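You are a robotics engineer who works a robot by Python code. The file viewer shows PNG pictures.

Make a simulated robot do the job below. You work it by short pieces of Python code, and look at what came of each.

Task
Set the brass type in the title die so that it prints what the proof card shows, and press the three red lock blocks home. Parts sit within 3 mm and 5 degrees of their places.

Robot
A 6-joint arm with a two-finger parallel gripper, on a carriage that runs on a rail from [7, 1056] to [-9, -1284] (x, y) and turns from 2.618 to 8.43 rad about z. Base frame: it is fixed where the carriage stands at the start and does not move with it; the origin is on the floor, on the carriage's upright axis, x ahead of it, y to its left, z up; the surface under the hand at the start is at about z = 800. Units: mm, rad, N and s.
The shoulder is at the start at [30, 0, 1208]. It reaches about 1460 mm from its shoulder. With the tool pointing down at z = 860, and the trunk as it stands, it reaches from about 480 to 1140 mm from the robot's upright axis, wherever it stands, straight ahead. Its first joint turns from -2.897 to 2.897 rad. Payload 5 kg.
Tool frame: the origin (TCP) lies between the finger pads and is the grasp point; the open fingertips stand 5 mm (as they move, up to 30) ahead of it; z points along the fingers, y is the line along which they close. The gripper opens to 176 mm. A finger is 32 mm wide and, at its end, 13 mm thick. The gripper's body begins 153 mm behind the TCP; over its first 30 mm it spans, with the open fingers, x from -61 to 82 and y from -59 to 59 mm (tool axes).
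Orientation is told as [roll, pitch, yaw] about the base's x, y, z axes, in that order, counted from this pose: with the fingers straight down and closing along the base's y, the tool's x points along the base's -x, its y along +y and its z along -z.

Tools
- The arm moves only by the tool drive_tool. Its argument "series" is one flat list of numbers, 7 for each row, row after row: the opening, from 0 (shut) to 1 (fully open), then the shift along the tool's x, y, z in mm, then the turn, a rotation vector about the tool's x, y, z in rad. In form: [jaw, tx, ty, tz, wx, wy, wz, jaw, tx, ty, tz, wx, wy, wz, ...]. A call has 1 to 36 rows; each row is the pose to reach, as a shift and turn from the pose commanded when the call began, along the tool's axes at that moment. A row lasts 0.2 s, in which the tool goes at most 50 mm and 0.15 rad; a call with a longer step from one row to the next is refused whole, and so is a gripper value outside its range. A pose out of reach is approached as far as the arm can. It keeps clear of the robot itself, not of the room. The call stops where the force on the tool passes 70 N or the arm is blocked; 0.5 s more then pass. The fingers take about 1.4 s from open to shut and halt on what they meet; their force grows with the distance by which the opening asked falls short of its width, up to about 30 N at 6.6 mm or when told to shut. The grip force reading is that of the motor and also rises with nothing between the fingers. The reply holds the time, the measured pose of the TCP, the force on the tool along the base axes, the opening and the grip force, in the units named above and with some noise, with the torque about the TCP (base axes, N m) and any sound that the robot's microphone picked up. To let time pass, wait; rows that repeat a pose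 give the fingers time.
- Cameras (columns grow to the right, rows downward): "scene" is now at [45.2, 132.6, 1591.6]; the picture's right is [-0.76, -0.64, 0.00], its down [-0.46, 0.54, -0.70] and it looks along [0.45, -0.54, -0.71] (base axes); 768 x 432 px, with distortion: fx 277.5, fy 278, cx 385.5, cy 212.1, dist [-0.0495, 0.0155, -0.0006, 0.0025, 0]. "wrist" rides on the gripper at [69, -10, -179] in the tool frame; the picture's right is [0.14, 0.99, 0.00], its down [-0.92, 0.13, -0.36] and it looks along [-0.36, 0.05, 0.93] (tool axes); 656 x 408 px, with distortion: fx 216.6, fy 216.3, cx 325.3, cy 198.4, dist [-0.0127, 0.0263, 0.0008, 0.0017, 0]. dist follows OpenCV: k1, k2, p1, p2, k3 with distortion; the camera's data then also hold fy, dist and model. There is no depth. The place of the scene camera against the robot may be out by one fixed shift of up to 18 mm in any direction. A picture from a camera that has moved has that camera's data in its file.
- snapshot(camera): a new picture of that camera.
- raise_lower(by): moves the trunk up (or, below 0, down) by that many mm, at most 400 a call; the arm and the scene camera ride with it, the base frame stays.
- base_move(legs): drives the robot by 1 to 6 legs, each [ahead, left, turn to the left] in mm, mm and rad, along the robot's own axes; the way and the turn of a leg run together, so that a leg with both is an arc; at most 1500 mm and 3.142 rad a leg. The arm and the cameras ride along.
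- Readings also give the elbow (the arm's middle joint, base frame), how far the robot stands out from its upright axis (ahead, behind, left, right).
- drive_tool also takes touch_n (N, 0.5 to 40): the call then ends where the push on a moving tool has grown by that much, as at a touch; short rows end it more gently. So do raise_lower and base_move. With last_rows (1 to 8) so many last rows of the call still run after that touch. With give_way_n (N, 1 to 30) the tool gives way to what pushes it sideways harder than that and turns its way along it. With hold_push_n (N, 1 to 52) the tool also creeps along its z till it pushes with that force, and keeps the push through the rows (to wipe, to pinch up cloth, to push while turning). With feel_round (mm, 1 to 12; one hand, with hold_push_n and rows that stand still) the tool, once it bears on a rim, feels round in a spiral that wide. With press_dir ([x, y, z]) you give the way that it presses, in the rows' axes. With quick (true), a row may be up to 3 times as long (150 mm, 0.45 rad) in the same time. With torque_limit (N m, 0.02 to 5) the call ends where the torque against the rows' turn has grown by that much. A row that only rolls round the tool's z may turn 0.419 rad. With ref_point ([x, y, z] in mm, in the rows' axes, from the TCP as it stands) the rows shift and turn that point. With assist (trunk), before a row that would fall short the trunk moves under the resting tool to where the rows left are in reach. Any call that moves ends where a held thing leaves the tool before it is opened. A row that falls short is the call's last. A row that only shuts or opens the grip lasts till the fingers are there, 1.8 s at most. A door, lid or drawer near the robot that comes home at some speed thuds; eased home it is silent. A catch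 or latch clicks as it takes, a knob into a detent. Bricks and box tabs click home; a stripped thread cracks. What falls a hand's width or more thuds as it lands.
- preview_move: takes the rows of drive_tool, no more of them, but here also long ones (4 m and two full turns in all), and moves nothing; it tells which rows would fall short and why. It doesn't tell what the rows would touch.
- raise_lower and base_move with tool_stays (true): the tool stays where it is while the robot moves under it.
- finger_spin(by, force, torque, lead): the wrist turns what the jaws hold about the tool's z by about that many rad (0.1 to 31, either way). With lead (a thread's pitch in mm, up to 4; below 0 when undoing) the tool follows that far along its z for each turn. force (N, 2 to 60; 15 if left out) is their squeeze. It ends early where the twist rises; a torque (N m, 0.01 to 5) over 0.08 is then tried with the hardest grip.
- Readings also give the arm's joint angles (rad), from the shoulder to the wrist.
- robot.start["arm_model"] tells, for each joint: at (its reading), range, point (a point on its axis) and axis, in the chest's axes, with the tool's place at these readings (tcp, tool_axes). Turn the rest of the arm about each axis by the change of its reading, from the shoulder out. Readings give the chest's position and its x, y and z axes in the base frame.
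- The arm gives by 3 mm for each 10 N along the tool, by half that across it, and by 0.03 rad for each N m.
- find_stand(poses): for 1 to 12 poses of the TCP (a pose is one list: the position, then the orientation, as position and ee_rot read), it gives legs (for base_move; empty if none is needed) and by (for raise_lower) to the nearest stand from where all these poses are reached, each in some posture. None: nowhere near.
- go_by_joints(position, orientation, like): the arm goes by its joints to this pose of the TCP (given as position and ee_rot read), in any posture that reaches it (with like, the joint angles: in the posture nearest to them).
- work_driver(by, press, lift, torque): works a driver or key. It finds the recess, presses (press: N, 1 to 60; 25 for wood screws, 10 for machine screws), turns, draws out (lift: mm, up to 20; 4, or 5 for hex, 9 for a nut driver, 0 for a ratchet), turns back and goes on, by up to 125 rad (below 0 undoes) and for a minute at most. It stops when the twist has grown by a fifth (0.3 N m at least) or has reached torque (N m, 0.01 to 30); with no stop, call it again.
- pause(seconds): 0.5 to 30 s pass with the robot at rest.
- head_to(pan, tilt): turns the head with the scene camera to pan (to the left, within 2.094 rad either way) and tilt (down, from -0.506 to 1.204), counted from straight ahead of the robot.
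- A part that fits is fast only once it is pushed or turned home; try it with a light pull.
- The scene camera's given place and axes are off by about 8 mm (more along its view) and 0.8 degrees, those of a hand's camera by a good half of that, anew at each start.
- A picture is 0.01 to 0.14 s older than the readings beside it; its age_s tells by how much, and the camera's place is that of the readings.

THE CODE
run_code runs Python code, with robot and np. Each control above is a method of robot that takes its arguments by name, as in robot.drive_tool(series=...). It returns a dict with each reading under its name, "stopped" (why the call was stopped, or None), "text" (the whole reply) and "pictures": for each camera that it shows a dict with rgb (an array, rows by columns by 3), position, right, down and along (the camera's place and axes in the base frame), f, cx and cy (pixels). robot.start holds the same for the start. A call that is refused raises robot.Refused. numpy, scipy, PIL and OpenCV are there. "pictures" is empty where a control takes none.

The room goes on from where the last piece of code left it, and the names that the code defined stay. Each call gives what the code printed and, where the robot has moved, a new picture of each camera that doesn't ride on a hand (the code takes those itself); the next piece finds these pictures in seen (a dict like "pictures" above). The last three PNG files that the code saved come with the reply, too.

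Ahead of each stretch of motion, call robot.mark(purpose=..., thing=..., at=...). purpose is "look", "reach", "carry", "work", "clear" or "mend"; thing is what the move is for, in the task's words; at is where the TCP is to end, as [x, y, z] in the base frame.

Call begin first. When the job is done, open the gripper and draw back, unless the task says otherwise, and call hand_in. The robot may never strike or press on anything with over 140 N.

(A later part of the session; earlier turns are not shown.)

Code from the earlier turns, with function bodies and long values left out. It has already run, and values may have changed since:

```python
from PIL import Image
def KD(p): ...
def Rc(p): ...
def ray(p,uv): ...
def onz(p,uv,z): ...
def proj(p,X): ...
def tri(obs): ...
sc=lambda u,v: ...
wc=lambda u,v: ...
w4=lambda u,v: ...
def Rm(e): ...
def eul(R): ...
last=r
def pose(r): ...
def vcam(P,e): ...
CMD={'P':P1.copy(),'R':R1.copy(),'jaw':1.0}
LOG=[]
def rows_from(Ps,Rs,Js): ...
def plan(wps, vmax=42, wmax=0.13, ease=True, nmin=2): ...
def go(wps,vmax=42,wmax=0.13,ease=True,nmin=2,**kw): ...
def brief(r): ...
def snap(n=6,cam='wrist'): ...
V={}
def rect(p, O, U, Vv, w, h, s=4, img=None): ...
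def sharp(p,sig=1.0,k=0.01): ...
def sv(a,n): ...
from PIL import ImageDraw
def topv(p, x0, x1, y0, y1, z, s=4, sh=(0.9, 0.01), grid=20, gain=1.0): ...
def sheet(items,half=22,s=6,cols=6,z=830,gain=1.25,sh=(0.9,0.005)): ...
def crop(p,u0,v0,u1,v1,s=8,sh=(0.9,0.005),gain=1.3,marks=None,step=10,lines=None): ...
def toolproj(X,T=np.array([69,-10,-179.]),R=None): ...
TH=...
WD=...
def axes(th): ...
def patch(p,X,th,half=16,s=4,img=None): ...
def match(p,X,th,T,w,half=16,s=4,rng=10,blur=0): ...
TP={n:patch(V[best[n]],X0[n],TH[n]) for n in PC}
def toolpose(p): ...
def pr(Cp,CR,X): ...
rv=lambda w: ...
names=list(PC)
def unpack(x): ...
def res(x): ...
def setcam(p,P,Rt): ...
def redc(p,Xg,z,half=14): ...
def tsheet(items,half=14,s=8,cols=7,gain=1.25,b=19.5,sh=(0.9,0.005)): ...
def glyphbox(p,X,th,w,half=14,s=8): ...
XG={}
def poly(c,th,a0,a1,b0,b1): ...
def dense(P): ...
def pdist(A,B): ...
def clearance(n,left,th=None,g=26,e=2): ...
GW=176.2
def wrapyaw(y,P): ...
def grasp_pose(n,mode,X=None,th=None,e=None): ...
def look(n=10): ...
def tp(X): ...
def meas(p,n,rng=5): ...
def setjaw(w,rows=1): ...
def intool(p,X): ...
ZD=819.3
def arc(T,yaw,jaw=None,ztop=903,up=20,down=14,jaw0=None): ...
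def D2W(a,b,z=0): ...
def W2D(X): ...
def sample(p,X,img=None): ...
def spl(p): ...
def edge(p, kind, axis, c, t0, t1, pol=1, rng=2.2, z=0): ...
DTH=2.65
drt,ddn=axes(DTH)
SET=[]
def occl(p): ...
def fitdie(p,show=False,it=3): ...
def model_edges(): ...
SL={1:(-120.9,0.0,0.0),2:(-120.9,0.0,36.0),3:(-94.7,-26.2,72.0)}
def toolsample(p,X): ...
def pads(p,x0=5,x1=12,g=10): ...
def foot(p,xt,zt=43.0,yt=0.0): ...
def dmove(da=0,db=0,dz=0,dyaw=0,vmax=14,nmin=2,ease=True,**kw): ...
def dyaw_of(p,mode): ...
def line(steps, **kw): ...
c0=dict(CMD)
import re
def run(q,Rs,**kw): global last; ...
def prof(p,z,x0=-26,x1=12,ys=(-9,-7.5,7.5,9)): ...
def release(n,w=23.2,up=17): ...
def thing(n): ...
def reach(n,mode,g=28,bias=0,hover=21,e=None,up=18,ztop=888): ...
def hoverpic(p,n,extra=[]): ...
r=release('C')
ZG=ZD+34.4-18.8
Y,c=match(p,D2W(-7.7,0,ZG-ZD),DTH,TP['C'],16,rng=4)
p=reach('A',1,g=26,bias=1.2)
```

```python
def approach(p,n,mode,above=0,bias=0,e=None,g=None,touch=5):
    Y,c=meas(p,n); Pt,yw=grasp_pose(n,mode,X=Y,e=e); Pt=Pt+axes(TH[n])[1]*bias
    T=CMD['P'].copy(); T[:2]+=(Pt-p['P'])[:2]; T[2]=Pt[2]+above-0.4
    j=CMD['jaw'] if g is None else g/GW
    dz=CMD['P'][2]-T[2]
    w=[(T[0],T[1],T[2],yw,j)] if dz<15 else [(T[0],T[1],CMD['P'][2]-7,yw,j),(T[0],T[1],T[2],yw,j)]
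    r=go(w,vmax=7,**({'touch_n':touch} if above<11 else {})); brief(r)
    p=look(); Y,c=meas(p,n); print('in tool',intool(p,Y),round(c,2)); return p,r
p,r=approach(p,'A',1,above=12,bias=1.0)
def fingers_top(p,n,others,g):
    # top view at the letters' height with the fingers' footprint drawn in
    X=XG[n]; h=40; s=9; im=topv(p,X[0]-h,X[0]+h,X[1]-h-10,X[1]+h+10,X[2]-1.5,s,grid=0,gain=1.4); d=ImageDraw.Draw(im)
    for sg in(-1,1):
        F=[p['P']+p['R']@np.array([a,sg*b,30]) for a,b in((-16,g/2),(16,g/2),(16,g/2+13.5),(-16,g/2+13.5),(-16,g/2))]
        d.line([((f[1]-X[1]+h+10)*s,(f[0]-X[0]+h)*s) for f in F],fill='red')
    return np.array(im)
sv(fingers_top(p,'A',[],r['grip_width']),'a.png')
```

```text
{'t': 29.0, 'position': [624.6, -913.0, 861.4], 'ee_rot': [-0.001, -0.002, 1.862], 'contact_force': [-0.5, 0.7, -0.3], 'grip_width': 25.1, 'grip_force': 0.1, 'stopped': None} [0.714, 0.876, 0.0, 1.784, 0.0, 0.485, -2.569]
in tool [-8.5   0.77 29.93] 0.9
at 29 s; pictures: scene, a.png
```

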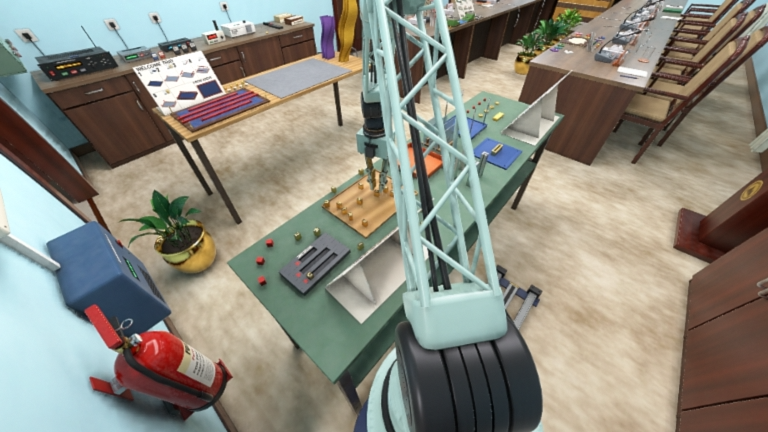

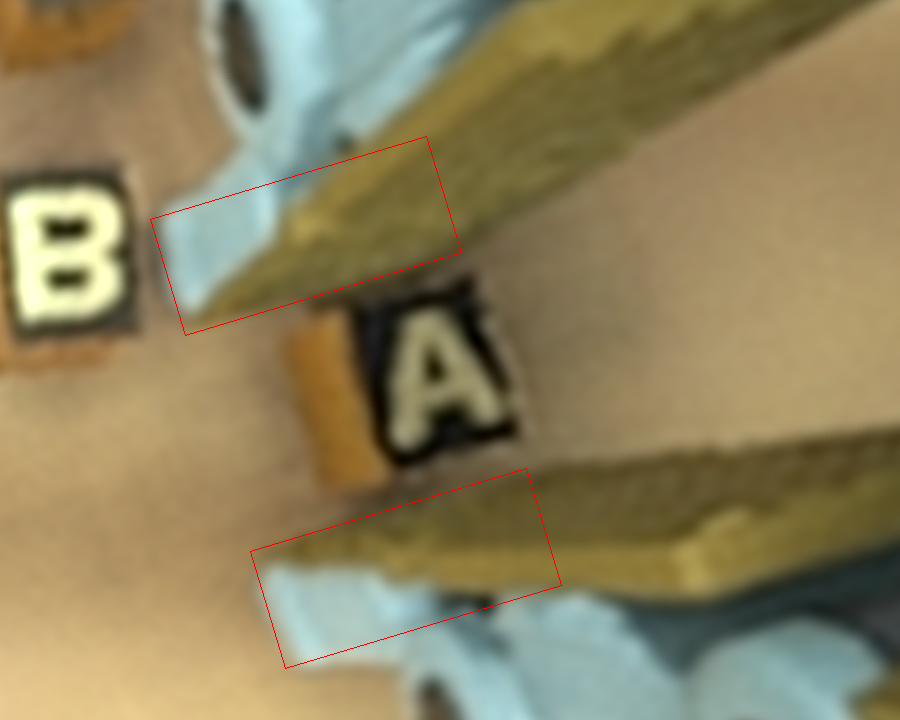

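```python
HELD={}
def grip(n,mode,center=0):
    if center:
        T=CMD['P']-axes(TH[n])[1]*center; r=run(np.array([list((T+CMD['P'])/2)+[CMD['yaw'],20/GW],list(T)+[CMD['yaw'],12/GW],list(T)+[CMD['yaw'],12/GW]]),[CMD['R']]*3)
    else: r=setjaw(12)
    brief(r); p=look(); V['g'+n]=p; Y,c=meas(p,n); t=intool(p,Y); print('held',n,t,round(c,2))
    HELD.update(n=n,mode=mode,x=t[0],z=t[2],w=WD[n]); return p,r
p,r=approach(p,'A',1,above=0,bias=0.8,e=1.7)
if not r['stopped']:
    p,r=grip('A',1,center=0.8)
    sv(crop(p,280,150,360,240,9),'b.png')
```

```text
{'t': 30.1, 'position': [625.7, -913.6, 847.7], 'ee_rot': [-0.003, -0.002, 1.862], 'contact_force': [-0.6, 0.2, 0.0], 'grip_width': 25.1, 'grip_force': 0.1, 'stopped': None} [0.716, 0.892, 0.0, 1.78, 0.002, 0.471, -2.571]
in tool [-10.8    0.41  19.  ] 0.9
{'t': 31.3, 'position': [625.3, -913.1, 847.8], 'ee_rot': [-0.003, -0.002, 1.862], 'contact_force': [0.3, 0.5, -0.6], 'grip_width': 20.1, 'grip_force': 28.7, 'stopped': None} [0.716, 0.89, 0.0, 1.782, 0.002, 0.469, -2.571]
held A [-10.69   0.32  19.21] 0.88
at 31 s; pictures: scene, b.png
```

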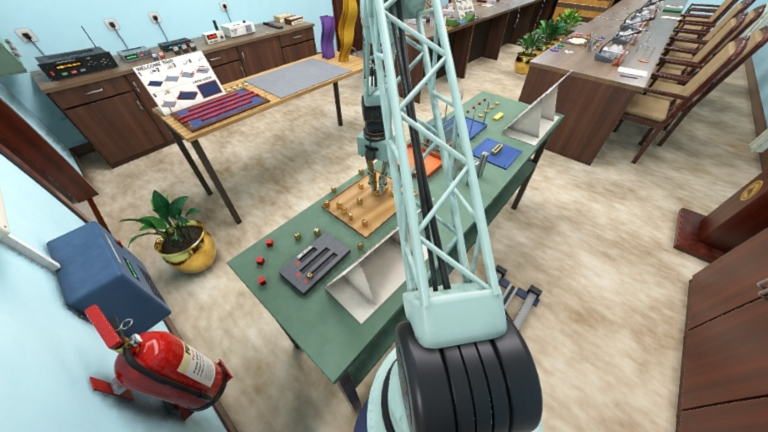

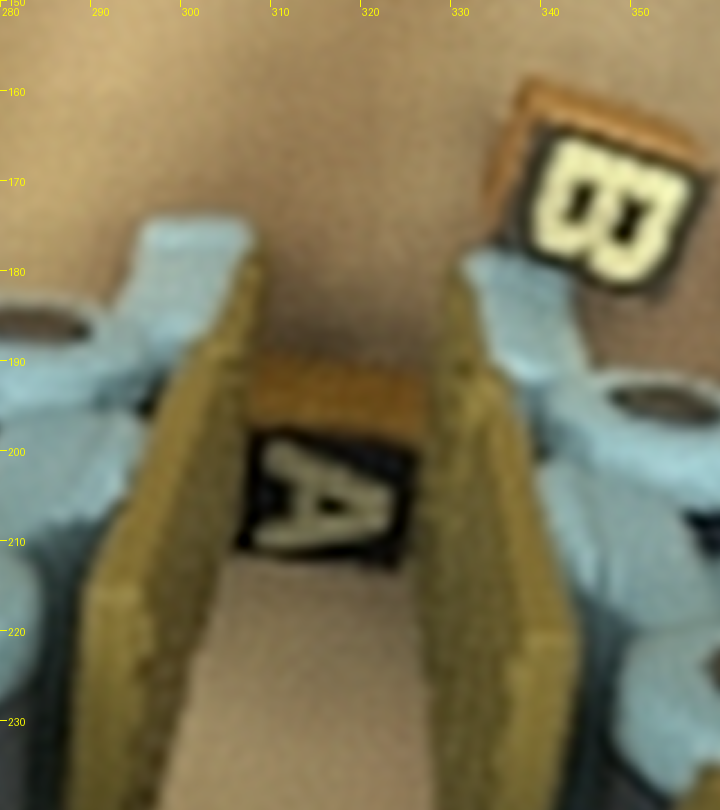

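```python
print('B',(meas(p,'B')[0]-XG['B'])[:2],'Ta',(meas(p,'Ta')[0]-XG['Ta'])[:2])
HLEN=24.2; ZFL=-8.6; GLY=15.6     # foot below the letter's face; floor and set face against the die's top
WT={n:WD[n]-0.6 for n in names}   # true widths, refined as they are set
SET[0]['w']=WT['C']
OFF={1:np.array([1.2,1.0,-0.6]),-1:np.array([0,1.0,-0.6])}   # commanded minus reached, die frame
def free_edge(row):
    s=[x for x in SET if x['row']==row]
    return SL[row][1] if not s else s[-1]['a']-s[-1]['w']/2
def hfoot(p): return foot(p,HELD['x'],HELD['z']+HLEN)
def see(tag=None):
    p=look(14); ft=fitdie(p); f=hfoot(p); f[1]-=SL[HELD['row']][2]
    print('foot a,b,z',f,'gap %.2f'%(HELD['edge']-f[0]-WT[HELD['n']]/2),'dyaw %.1f'%(1e3*dyaw_of(p,HELD['mode'])),'tilt',eul(p['R'])[:2]*1e3,'cmd-act',W2D(CMD['P'])-W2D(p['P']),'n',ft['n'],ft['na'],'rms %.2f'%ft['rms'])
    if tag: V[tag]=p
    return p,f
def carry(row,gap=4.0,above=4.0,ztop=905,via=None):
    n,mode=HELD['n'],HELD['mode']; HELD.update(row=row,edge=free_edge(row))
    ac=HELD['edge']-WT[n]/2; o=OFF[mode]
    fin=D2W(ac+mode*HELD['x'],SL[row][2],ZFL+HELD['z']+HLEN)
    robot.mark(purpose="carry",thing=thing(n),at=list(map(float,fin)))
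    T=D2W(ac-gap+mode*HELD['x']+o[0],SL[row][2]+o[1],above+HELD['z']+HLEN+o[2])
    w=arc(T,np.radians(90*mode+DTH),ztop=ztop,up=26,down=20) if via is None else via(T)
    r=go(w); brief(r); return see('p'+n)
p,f=carry(1)
```

```text
B [-0.07 -0.04] Ta [0.05 0.05]
{'t': 34.6, 'position': [519.0, -500.5, 866.8], 'ee_rot': [0.002, 0.0, 1.613], 'contact_force': [-0.9, -0.2, -0.1], 'grip_width': 20.1, 'grip_force': 28.9, 'stopped': None} [0.204, 0.712, 0.0, 2.436, -0.08, -0.003, -1.728]
foot a,b,z [-26.28  -0.93   4.22] gap 2.92 dyaw 4.6 tilt [1.87 0.99] cmd-act [ 0.07  1.9  -0.83] n 89 17 rms 0.13
at 35 s; pictures: scene
```

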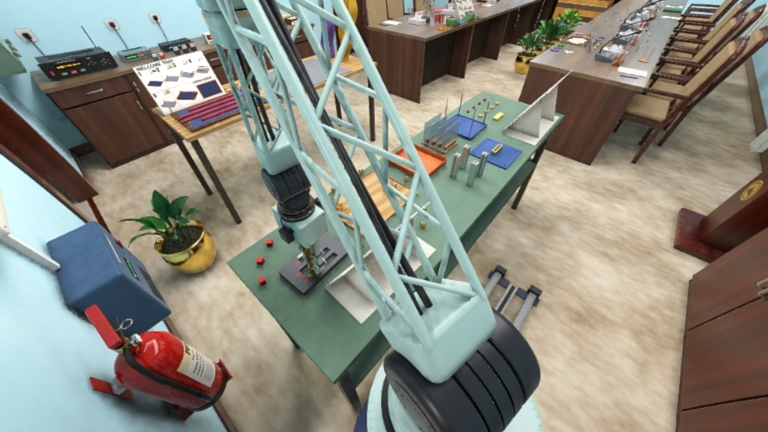

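```python
def trim(p,f,z=1.3,gain=1.0,db=None,gap=None):
    db=-f[1]*gain if db is None else db
    da=0 if gap is None else (HELD['edge']-f[0]-WT[HELD['n']]/2)-gap
    r=dmove(da=da,db=db,dz=z-f[2],dyaw=dyaw_of(p,HELD['mode'])*0.8); print('db %.2f'%db,r['contact_force'],r['joint angles']); return see()
p,f=trim(p,f,db=0.4)
```

```text
db 0.40 [-0.4, 0.6, -0.9] [0.202, 0.719, 0.0, 2.433, -0.082, -0.007, -1.724]
foot a,b,z [-25.95   0.56   0.29] gap 2.59 dyaw 3.9 tilt [ 1.79 -1.32] cmd-act [-0.15  0.8   0.21] n 90 17 rms 0.12
at 35 s; pictures: scene
```

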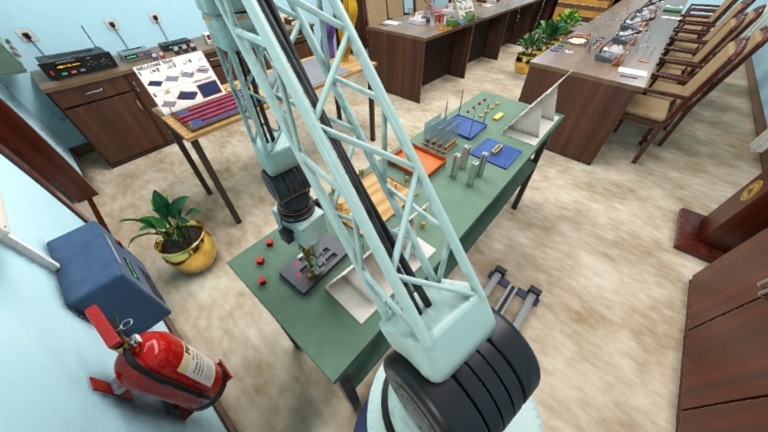

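```python
def insert(p,f,db=None,zt=-7.2,touch=4):
    db=-f[1]*0.8 if db is None else db; D=zt-f[2]
    st=[(0,db,-max(0,f[2]-0.8)),(0,db,-f[2]-1.0),(0,db,-f[2]-3.0),(0,db,-f[2]-5.5),(0,db,D)]
    r=line(st,touch_n=touch); print('force',r['contact_force']); p,f=see(); return p,f,r
p,f,r=insert(p,f)
```

```text
force [0.1, 0.3, -0.5]
foot a,b,z [-25.78  -0.08  -5.91] gap 2.42 dyaw 3.7 tilt [ 2.93 -0.54] cmd-act [-0.36  0.94 -1.09] n 90 17 rms 0.11
at 37 s; pictures: scene
```

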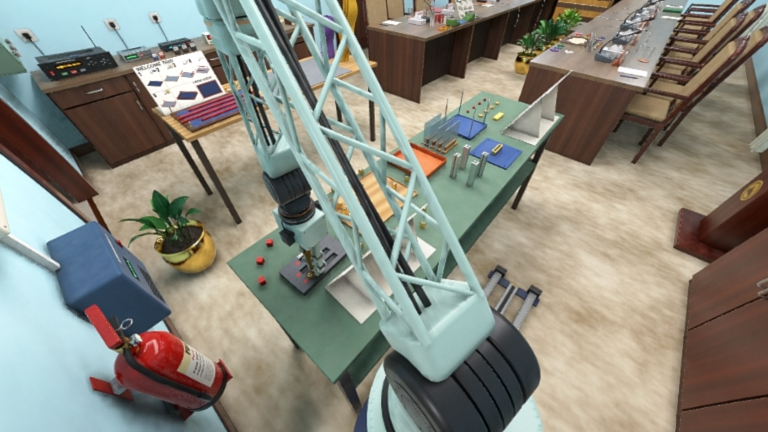

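```python
def slide(p,f,zt=-7.4,over=2.5,touch=3.0):
    gap=HELD['edge']-f[0]-WT[HELD['n']]/2; dz=min(0,zt-f[2])
    s=[]; a=0
    while a<gap+over-1e-6:
        a=min(gap+over,a+(max(0.8,min(2.5,gap-0.8-a)))); s.append((a,0,dz))
    r=line(s,touch_n=touch); print('force',r['contact_force']); p,f=see(); return p,f,r
def seat(p,f,over=0.6,touch=3.0):
    D=min(-0.5,ZFL-f[2]-over); k=max(2,int(np.ceil(-D/0.8)))
    r=line([(0,0,D*(i+1)/k) for i in range(k)],touch_n=touch); print('force',r['contact_force']); p,f=see(); return p,f,r
p,f,r=slide(p,f)
sv(crop(p,280,150,360,240,9),'a.png')
```

```text
STOPPED stopped in row 5: the force on the tool changed by as much as was asked; the commanded pose now lies on the row's line, as far along as the tool got
force [0.1, -2.3, -1.2]
foot a,b,z [-23.39   0.01  -7.59] gap 0.03 dyaw 4.3 tilt [1.33 0.17] cmd-act [ 0.44  0.93 -0.91] n 93 17 rms 0.11
at 38 s; pictures: scene, a.png
```

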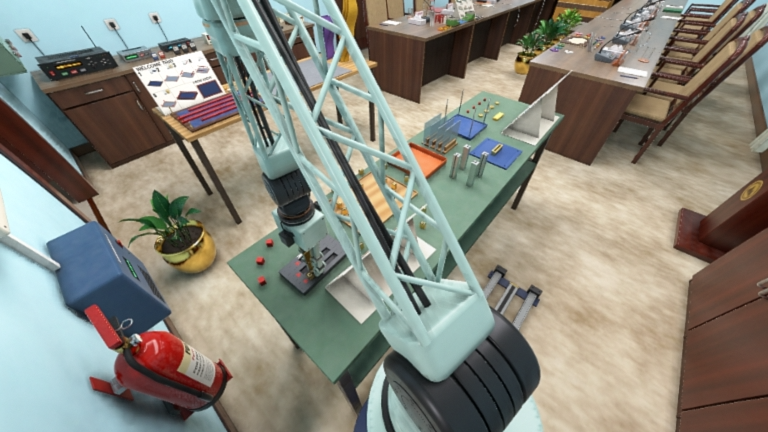

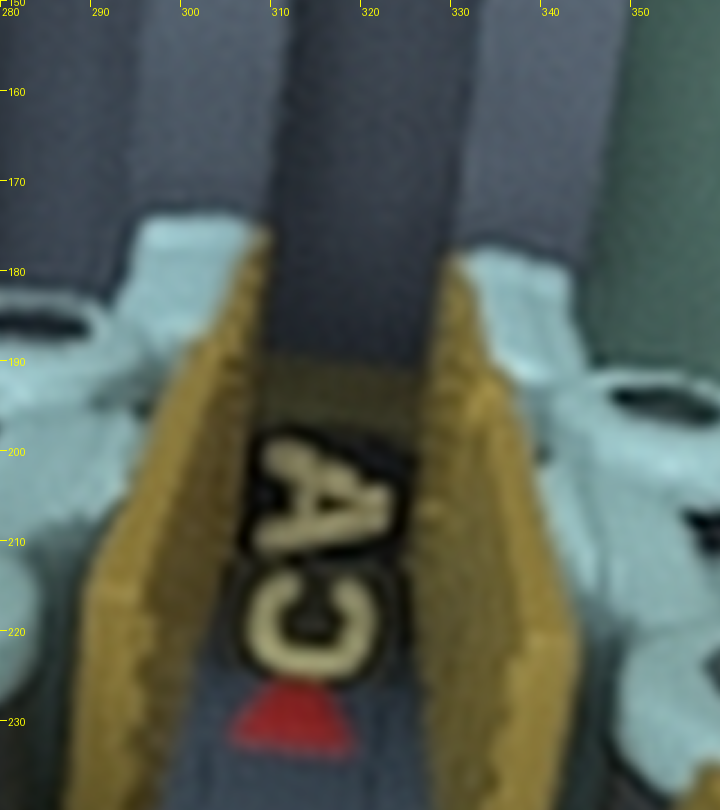

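```python
def setpos(p,s):
    Y,c=match(p,D2W(s['a'],SL[s['row']][2],GLY),DTH+s.get('flip',0),TP[s['n']],WD[s['n']],rng=3); d=W2D(Y); return d[0],d[1]-SL[s['row']][2],c
def putdown(p,f,w=23.2):
    n=HELD['n']; D=min(-0.3,ZFL-f[2]-0.1)
    r=line([(0,0,D*0.6),(0,0,D)],touch_n=5); print('force',r['contact_force'])
    r=release(n,w); print('open',r['grip_width'],r['contact_force'])
    p=look(14); fitdie(p); V['r'+n]=p
    s=dict(n=n,row=HELD['row'],a=f[0],w=WT[n]); a,b,c=setpos(p,s)
    if c>0.75: s['a']=a
    SET.append(s); print('set',n,'a %.2f b %.2f c %.2f'%(a,b,c),'tcp',W2D(p['P']))
    sv(crop(p,275,140,365,250,7),'b.png'); return p
p=putdown(p,f)
p=reach('B',-1,g=25.5,bias=-1.0,hover=19); hoverpic(p,'B',['Ta'])
```

```text
force [2.2, -0.5, -0.5]
open 23.3 [0.0, 0.9, 0.1]
set A a -24.26 b -0.22 c 0.91 tcp [-34.64  -0.47  34.49]
{'t': 42.8, 'position': [604.9, -937.0, 870.7], 'ee_rot': [0.002, -0.004, 1.674], 'contact_force': [-0.4, 0.3, 0.0], 'grip_width': 25.3, 'grip_force': 0.1, 'stopped': None} [0.756, 0.866, 0.0, 1.78, -0.002, 0.501, -2.419]
seen B [-0.41 -1.09] 0.95 in tool [ 8.13 -3.15 39.58] yaw err 0.05
at 43 s; pictures: scene, b.png, a.png
```

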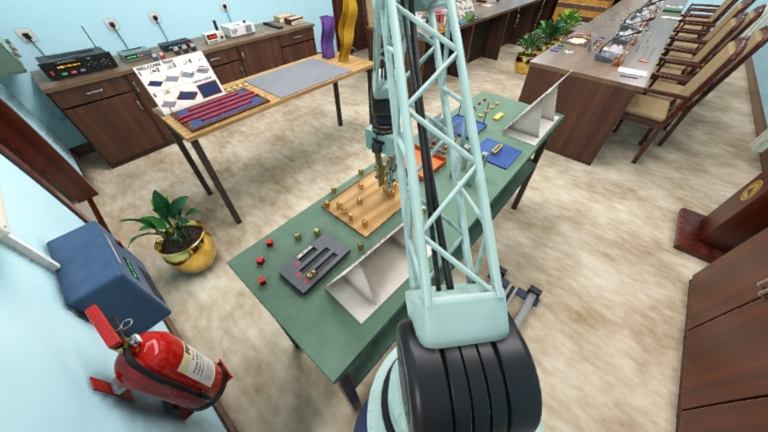

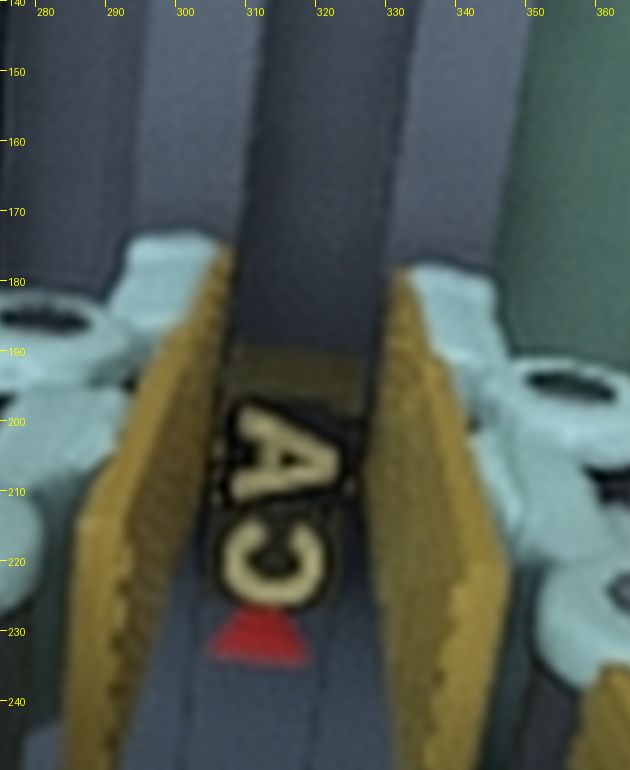

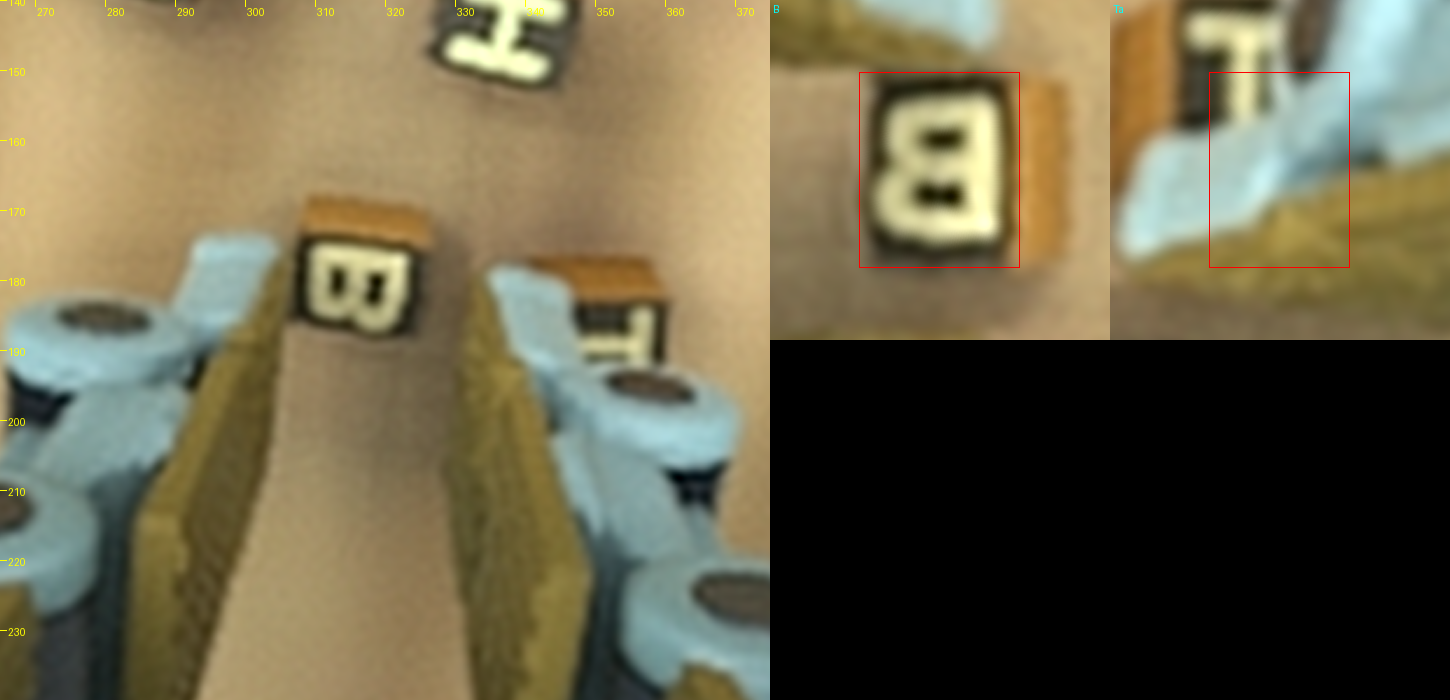

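```python
p,r=approach(p,'B',-1,above=12.5,bias=-0.9,e=2.2)
im=Image.fromarray(fingers_top(p,'B',[],r['grip_width'])); d=ImageDraw.Draw(im)
sh=meas(p,'B')[0]-XG['B']; X=XG['B']
for m in('B','Ta','H'):
    F=poly(XG[m]+sh,TH[m],-WT[m]/2,WT[m]/2,-10,10); F=np.r_[F,F[:1]]; d.line([((f[1]-X[1]+50)*9,(f[0]-X[0]+40)*9) for f in F],fill='cyan')
im.save('a.png')
```

```text
{'t': 43.9, 'position': [607.4, -933.7, 861.3], 'ee_rot': [0.001, 0.001, 1.673], 'contact_force': [-0.4, -0.3, -0.1], 'grip_width': 25.3, 'grip_force': 0.0, 'stopped': None} [0.747, 0.874, 0.0, 1.782, -0.007, 0.485, -2.409]
in tool [10.93  0.77 32.35] 0.96
at 44 s; pictures: scene, a.png
```

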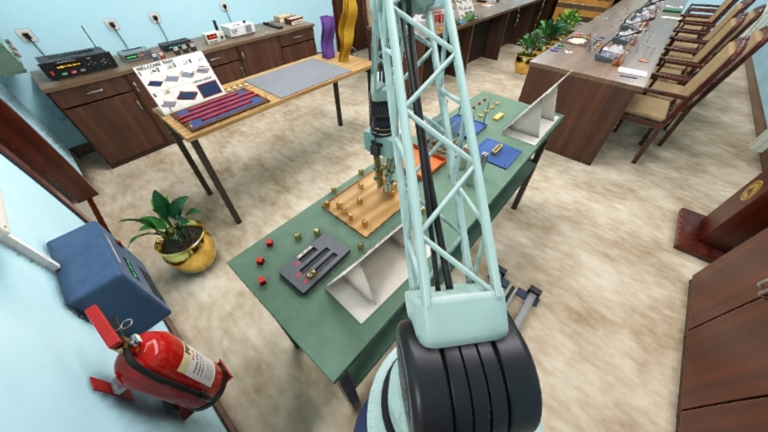

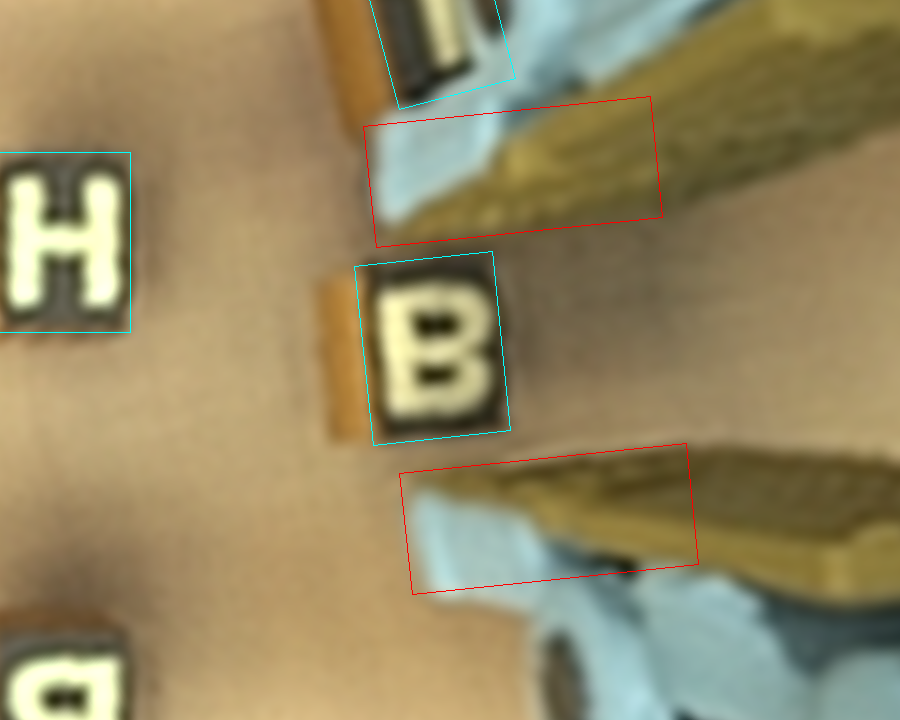

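```python
def approach(p,n,mode,above=0,bias=0,e=None,g=None,touch=5,gain=0.8):
    Y,c=meas(p,n); Pt,yw=grasp_pose(n,mode,X=Y,e=e); Pt=Pt+axes(TH[n])[1]*bias
    T=CMD['P'].copy(); T[:2]+=gain*(Pt-p['P'])[:2]; T[2]=Pt[2]+above-0.4
    j=CMD['jaw'] if g is None else g/GW
    dz=CMD['P'][2]-T[2]
    w=[(T[0],T[1],T[2],yw,j)] if dz<15 else [(T[0],T[1],CMD['P'][2]-7,yw,j),(T[0],T[1],T[2],yw,j)]
    r=go(w,vmax=7,**({'touch_n':touch} if above<11 else {})); brief(r)
    p=look(); Y,c=meas(p,n); print('in tool',intool(p,Y),round(c,2)); return p,r
p,r=approach(p,'B',-1,bias=-0.8,e=2.2,gain=0.4)
assert not r['stopped']
p,r=grip('B',-1,center=-0.7)
sv(crop(p,280,140,360,230,8),'b.png')
print('cmd-XG frame',CMD['P']-(p['P']-(meas(p,'B')[0]-XG['B'])))
assert 19<r['grip_width']<21
CMD['R']=rv([0.0012,-0.0012,-0.002])@CMD['R']; CMD['yaw']-=0.002
OFF[-1]=np.array([0.0,1.2,-0.6])
p,f=carry(1)
sv(topv(p,470,640,-620,-400,ZD,5,gain=1.6),'a.png') if False else topv(p,470,640,-620,-400,ZD,5,gain=1.6).save('a.png')
```

```text
{'t': 45.2, 'position': [607.9, -934.0, 849.4], 'ee_rot': [0.001, 0.001, 1.673], 'contact_force': [0.2, -0.6, 0.5], 'grip_width': 25.3, 'grip_force': 0.0, 'stopped': None} [0.747, 0.892, 0.0, 1.78, -0.007, 0.469, -2.407]
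in tool [10.82  1.62 18.83] 0.97
{'t': 46.3, 'position': [607.3, -933.8, 848.9], 'ee_rot': [-0.001, 0.001, 1.673], 'contact_force': [-0.4, -1.6, -0.1], 'grip_width': 19.9, 'grip_force': 29.5, 'stopped': None} [0.749, 0.89, 0.0, 1.782, -0.003, 0.468, -2.41]
held B [10.71  0.1  17.96] 0.92
cmd-XG frame [3.97 1.03 0.67]
{'t': 52.4, 'position': [517.5, -517.5, 863.9], 'ee_rot': [-0.006, 0.002, -1.521], 'contact_force': [-1.3, 0.7, -0.1], 'grip_width': 19.9, 'grip_force': 29.5, 'stopped': None} [0.237, 0.717, 0.0, 2.426, 0.122, 0.003, 1.169]
foot a,b,z [-43.94  -2.33   3.  ] gap 4.28 dyaw -5.1 tilt [-4.29  1.37] cmd-act [0.33 3.29 0.41] n 53 7 rms 0.16
at 52 s; pictures: scene, b.png, a.png
```

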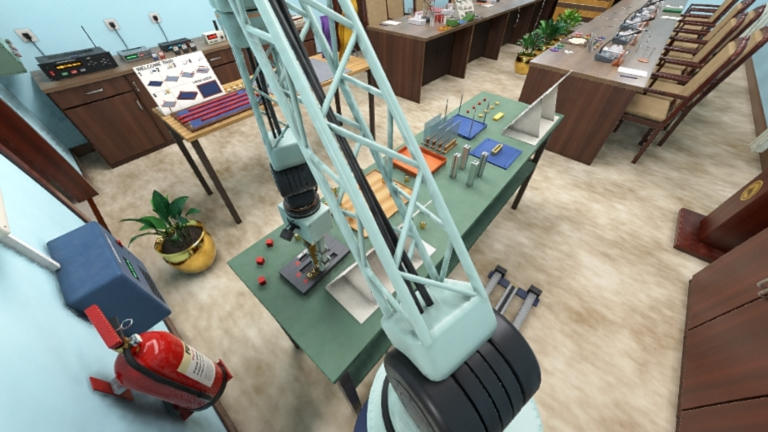

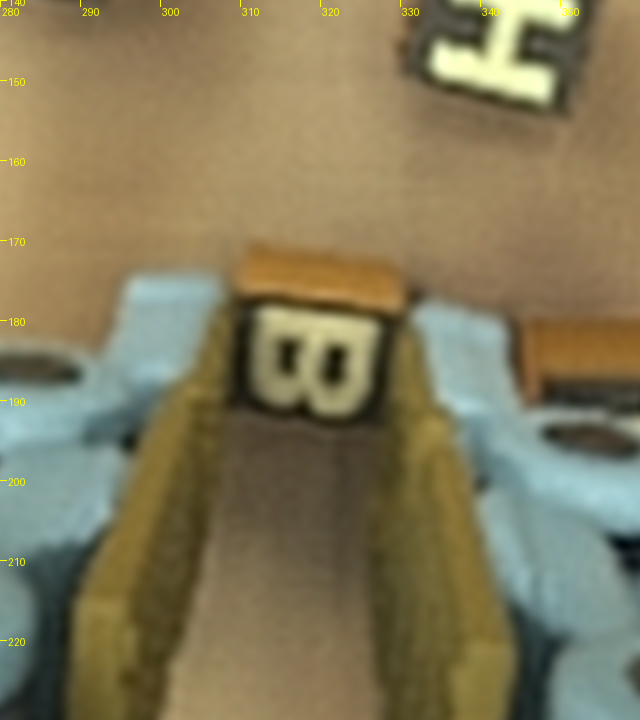

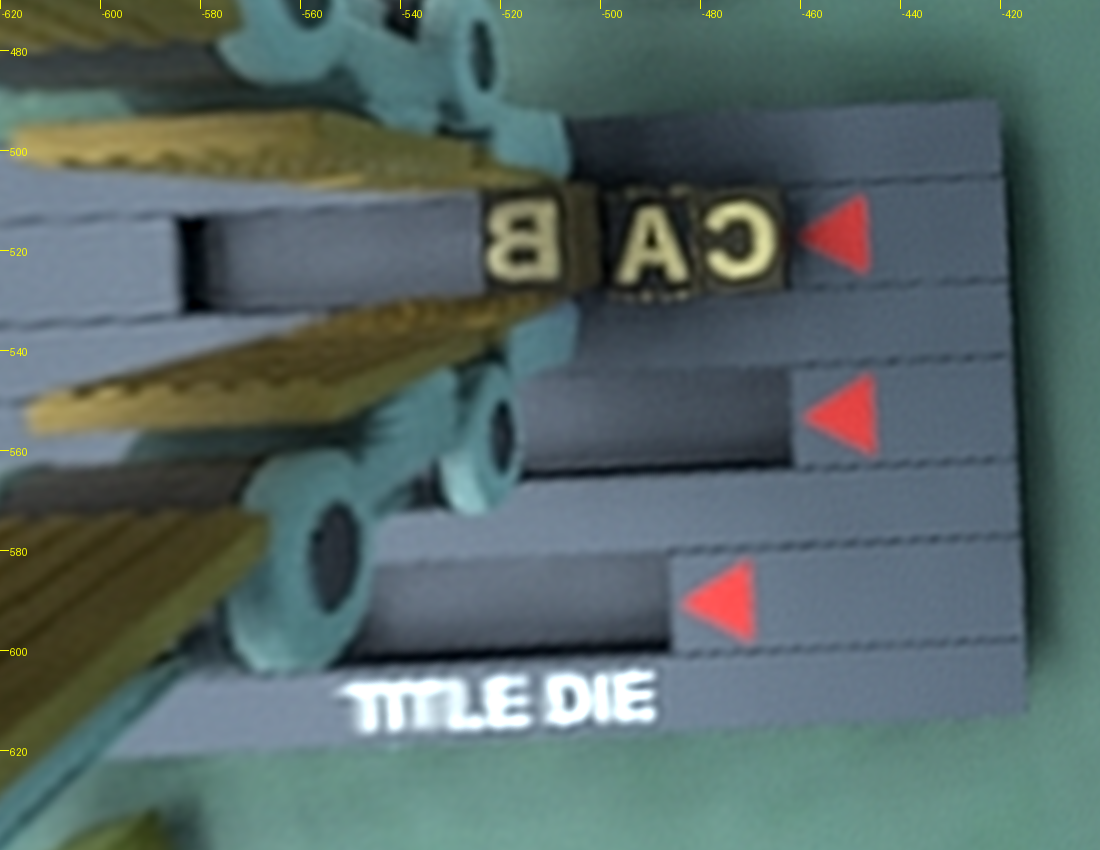

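```python
print(fitdie(p,True)); print([ (s['n'],np.round(setpos(p,s),2)) for s in SET])
p,f=trim(p,f,db=1.4,z=1.5,gap=3.0)
```

```text
('a', -26.2, 'lum') [0.26 0.04]
('a', 0.0, 'lum') [-0.09 -0.3 ]
('a', 44.4, 'chroma') [-0.16  0.5   0.  ]
('b', -26.0, 'chroma') [ 0.19  0.01  0.04 -0.22 -0.09]
('b', -10.35, 'seam') [ 0.01 -0.01 -0.03]
('b', 10.35, 'seam') [-0.07  0.04  0.04]
('b', 25.65, 'seam') [ 0.01  0.05 -0.01]
('b', 46.35, 'seam') [0.04 0.02 0.02]
('b', 46.4, 'lum') [-0.04 -0.08 -0.11]
('b', 61.6, 'lum') [-0.56 -0.47]
('b', 61.65, 'seam') [ 0.04  0.07  0.03  0.   -0.07]
('b', 82.35, 'seam') [0.03 0.   0.02 0.05 0.03]
('b', 82.4, 'lum') [-0.27 -0.12 -0.18]
('b', 97.8, 'chroma') [ 0.02 -0.09  0.06  0.19  0.2   0.16  0.15 -0.12 -0.   -0.08 -0.06]
{'x': array([-1.21, -0.69, -0.89, -0.41,  0.31,  1.1 ]), 'n': 53, 'na': 7, 'rms': 0.1626573163171948}
[('C', array([-7.29, -0.17,  0.99])), ('A', array([-23.57,  -0.33,   0.88]))]
db 1.40 [-0.6, -1.0, 4.8] [0.236, 0.719, 0.0, 2.424, 0.126, 0.003, 1.176]
foot a,b,z [-43.5   -1.42   2.54] gap 3.84 dyaw 2.5 tilt [-5.27  3.62] cmd-act [ 1.27  3.83 -0.6 ] n 53 7 rms 0.16
at 53 s; pictures: scene
```

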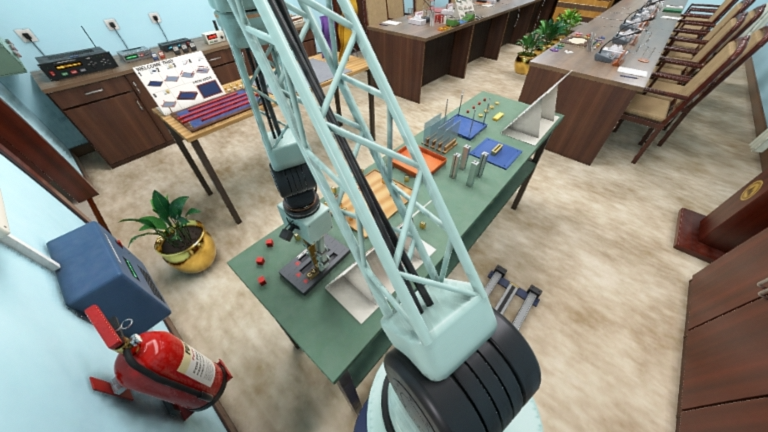

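```python
HELD['z']=18.6
r=dmove(db=0.7,dz=1.5); print(r['contact_force'],r['joint angles']); p,f=see()
```

```text
[0.3, -0.1, -0.6] [0.236, 0.717, 0.0, 2.421, 0.126, 0.007, 1.178]
foot a,b,z [-43.71   0.83   2.96] gap 4.05 dyaw 3.4 tilt [-5.29  2.85] cmd-act [ 1.45  2.28 -0.17] n 50 6 rms 0.12
at 54 s; pictures: scene
```

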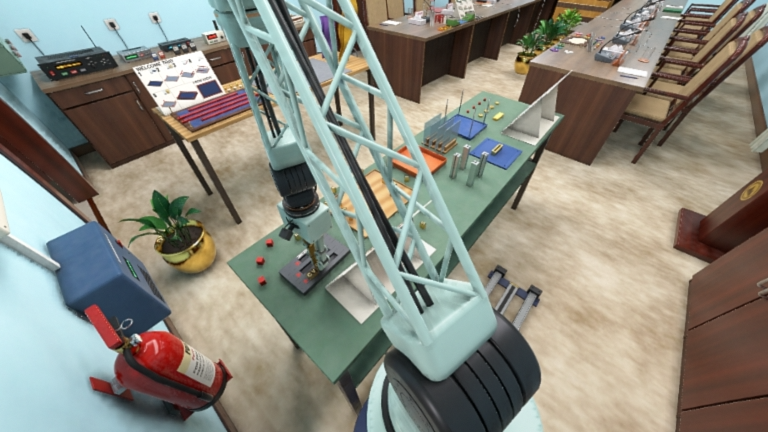

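```python
ZRIM=2.0
def insert(p,f,db=None,zt=-7.0,touch=4,da=0):
    db=-f[1]*0.82 if db is None else db; D=zt-f[2]; h=f[2]-ZRIM
    st=[(0,db,-max(0,h-0.9)),(0,db,-h-0.6),(0,db,-h-2.6),(da/2,db,-h-5.8),(da,db,D)]
    r=line(st,touch_n=touch); print('force',r['contact_force']); p,f=see(); return p,f,r
p,f,r=insert(p,f,da=1.0)
if not r['stopped']:
    p,f,r=slide(p,f)
sv(crop(p,280,130,360,220,9),'a.png')
```

```text
force [-0.5, 0.4, -1.6]
foot a,b,z [-42.91   0.22  -7.56] gap 3.25 dyaw 3.6 tilt [-4.74 -0.18] cmd-act [1.52 2.23 0.36] n 51 8 rms 0.17
STOPPED stopped in row 6: the force on the tool changed by as much as was asked; the commanded pose now lies on the row's line, as far along as the tool got
force [0.1, -1.0, -0.1]
foot a,b,z [-38.19  -0.06  -7.43] gap -1.47 dyaw 2.5 tilt [-4.55  0.82] cmd-act [2.4  2.52 0.24] n 50 7 rms 0.16
at 57 s; pictures: scene, a.png
```

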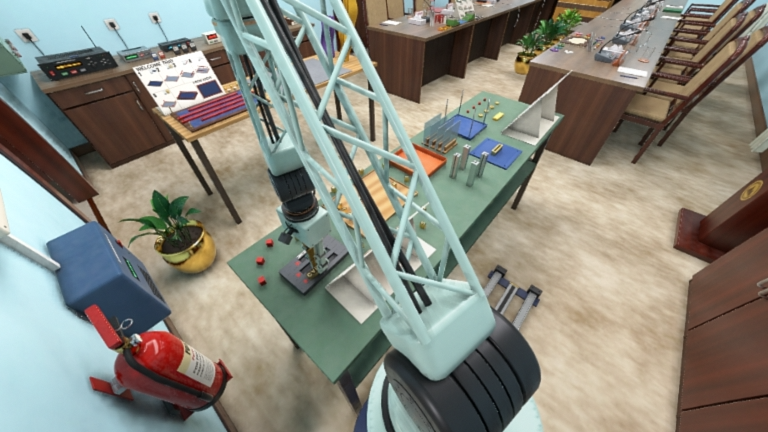

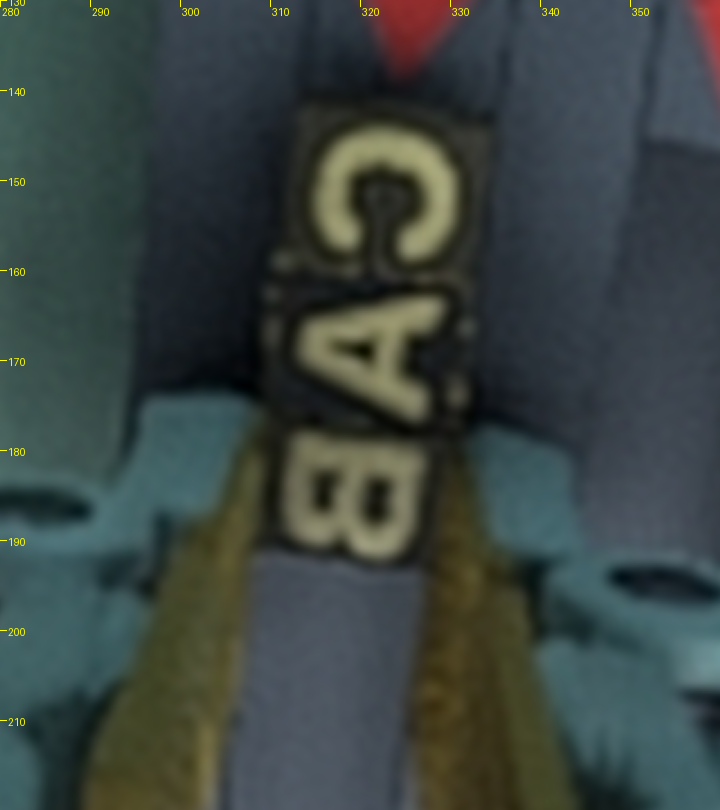

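```python
ROFF=np.array([3.5,0.8,0.0])
def reach(n,mode,g=29,bias=0,hover=19,e=None,up=18,ztop=886):
    P,yw=grasp_pose(n,mode,e=e); P=P+axes(TH[n])[1]*bias
    robot.mark(purpose="reach",thing=thing(n),at=list(map(float,P)))
    w=arc(P+ROFF+[0,0,hover],yw,g/GW,ztop=ztop,up=up,down=8)
    q,Rs=plan(w); r=run(q,Rs); brief(r)
    p=look(); V['h'+n]=p; Y,c=meas(p,n); print('seen',n,(Y-XG[n])[:2],round(c,2),'in tool',intool(p,Y),'yaw err',round(np.degrees(yw-eul(p['R'])[2]+np.pi)%360-180,2),'cmd-act',CMD['P']-p['P']+(Y-XG[n]))
    return p
p=putdown(p,f); print([ (s['n'],np.round(setpos(p,s),2)) for s in SET])
p=reach('Ia',-1); hoverpic(p,'Ia',['0','Ta','Nb'])
```

```text
force [0.4, -0.5, -0.7]
open 23.1 [-0.1, -0.3, 0.2]
set B a -38.61 b 0.05 c 0.94 tcp [-48.81  -0.03  34.37]
[('C', array([-7.38, -0.15,  0.99])), ('A', array([-23.22,  -0.31,   0.92])), ('B', array([-38.61,   0.05,   0.94]))]
{'t': 61.6, 'position': [593.9, -1072.8, 862.9], 'ee_rot': [-0.005, 0.007, -0.929], 'contact_force': [-0.4, 0.3, -1.2], 'grip_width': 28.0, 'grip_force': 0.1, 'stopped': None} [0.878, 0.962, 0.0, 1.532, -0.009, 0.656, 0.068]
seen Ia [1.2  0.13] 0.97 in tool [12.59  2.19 37.49] yaw err 0.26 cmd-act [5.19 2.09 0.58]
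at 62 s; pictures: scene, b.png, a.png
```

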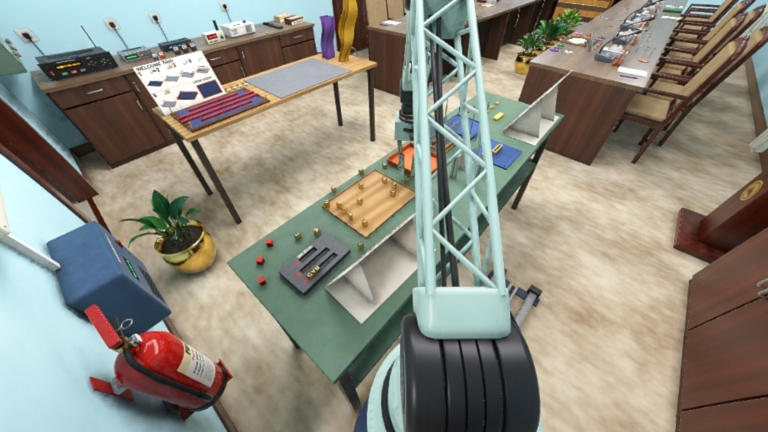

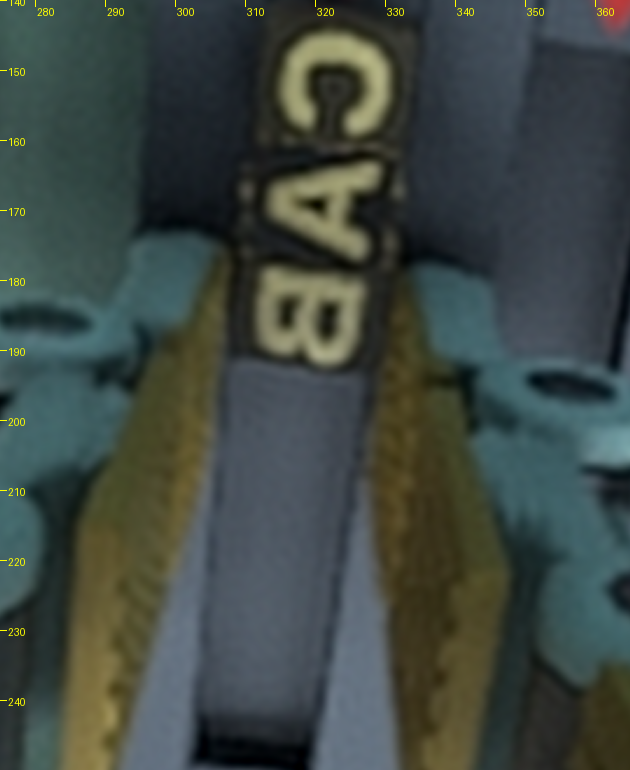

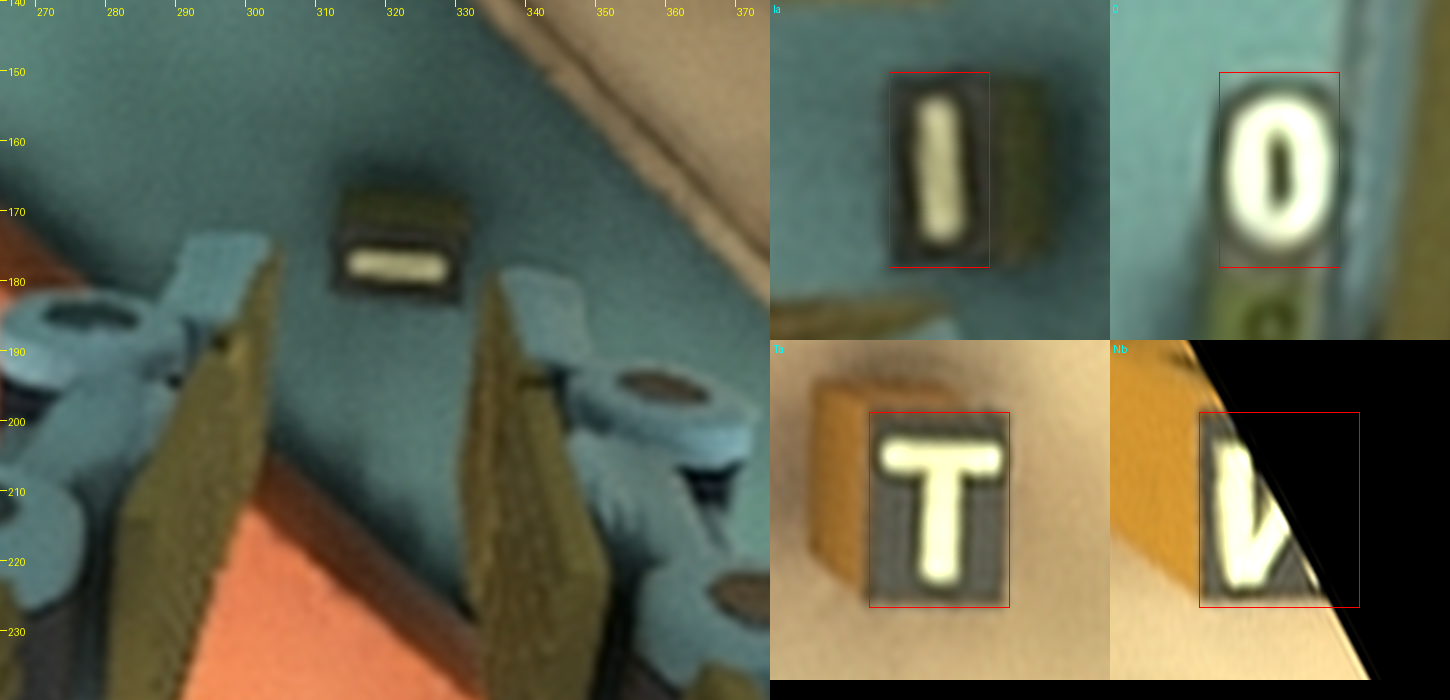

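```python
TH['Ia']=38.5; TP['Ia']=patch(V['hC'],glyphbox(V['hC'],XG['Ia']+[1.1,0,0],38.5,10)[0],38.5)
ims=[]
for v in('t2','hC','hIa'):
    im=topv(V[v],550,620,-1125,-1045,830,6,grid=10,gain=1.3); d=ImageDraw.Draw(im)
    for b0,b1 in((13,26.5),(-26.5,-13)):
        F=poly(XG['Ia'],TH['Ia'],3-32,3,b0,b1); F=np.r_[F,F[:1]]; d.line([((f[1]+1125)*6,(f[0]-550)*6) for f in F],fill='cyan')
    ims.append(np.array(im))
sv(np.hstack(ims),'a.png')
```

```text
at 62 s; pictures: a.png
```

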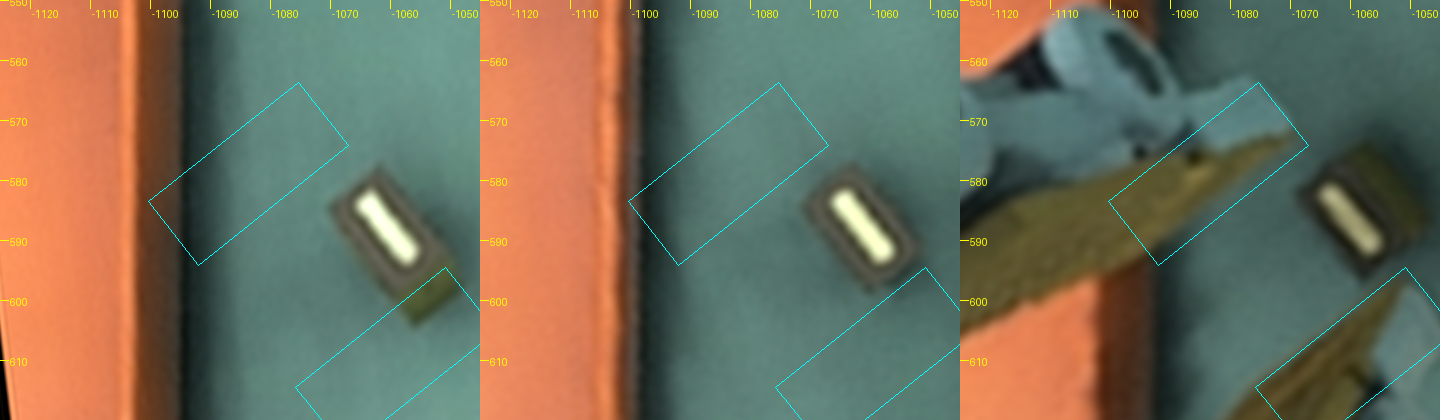

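```python
p,r=approach(p,'Ia',-1,above=12.5,bias=0.6,e=1.6,g=25,touch=4)
Y,c=meas(p,'Ia'); print('corner',(p['P']+p['R']@np.array([-16,-r['grip_width']/2-13.5,30])-(Y-XG['Ia'])),(p['P']+p['R']@np.array([-16,r['grip_width']/2+13.5,30])-(Y-XG['Ia'])))
```

```text
{'t': 62.7, 'position': [594.9, -1070.7, 854.9], 'ee_rot': [-0.006, 0.007, -0.905], 'contact_force': [-0.5, 0.5, 0.3], 'grip_width': 25.4, 'grip_force': 0.1, 'stopped': None} [0.873, 0.969, 0.0, 1.534, -0.009, 0.646, 0.049]
in tool [12.28 -1.27 30.92] 0.97
corner [  584.2  -1098.76   825.43] [  625.41 -1066.4    825.15]
at 63 s; pictures: scene
```

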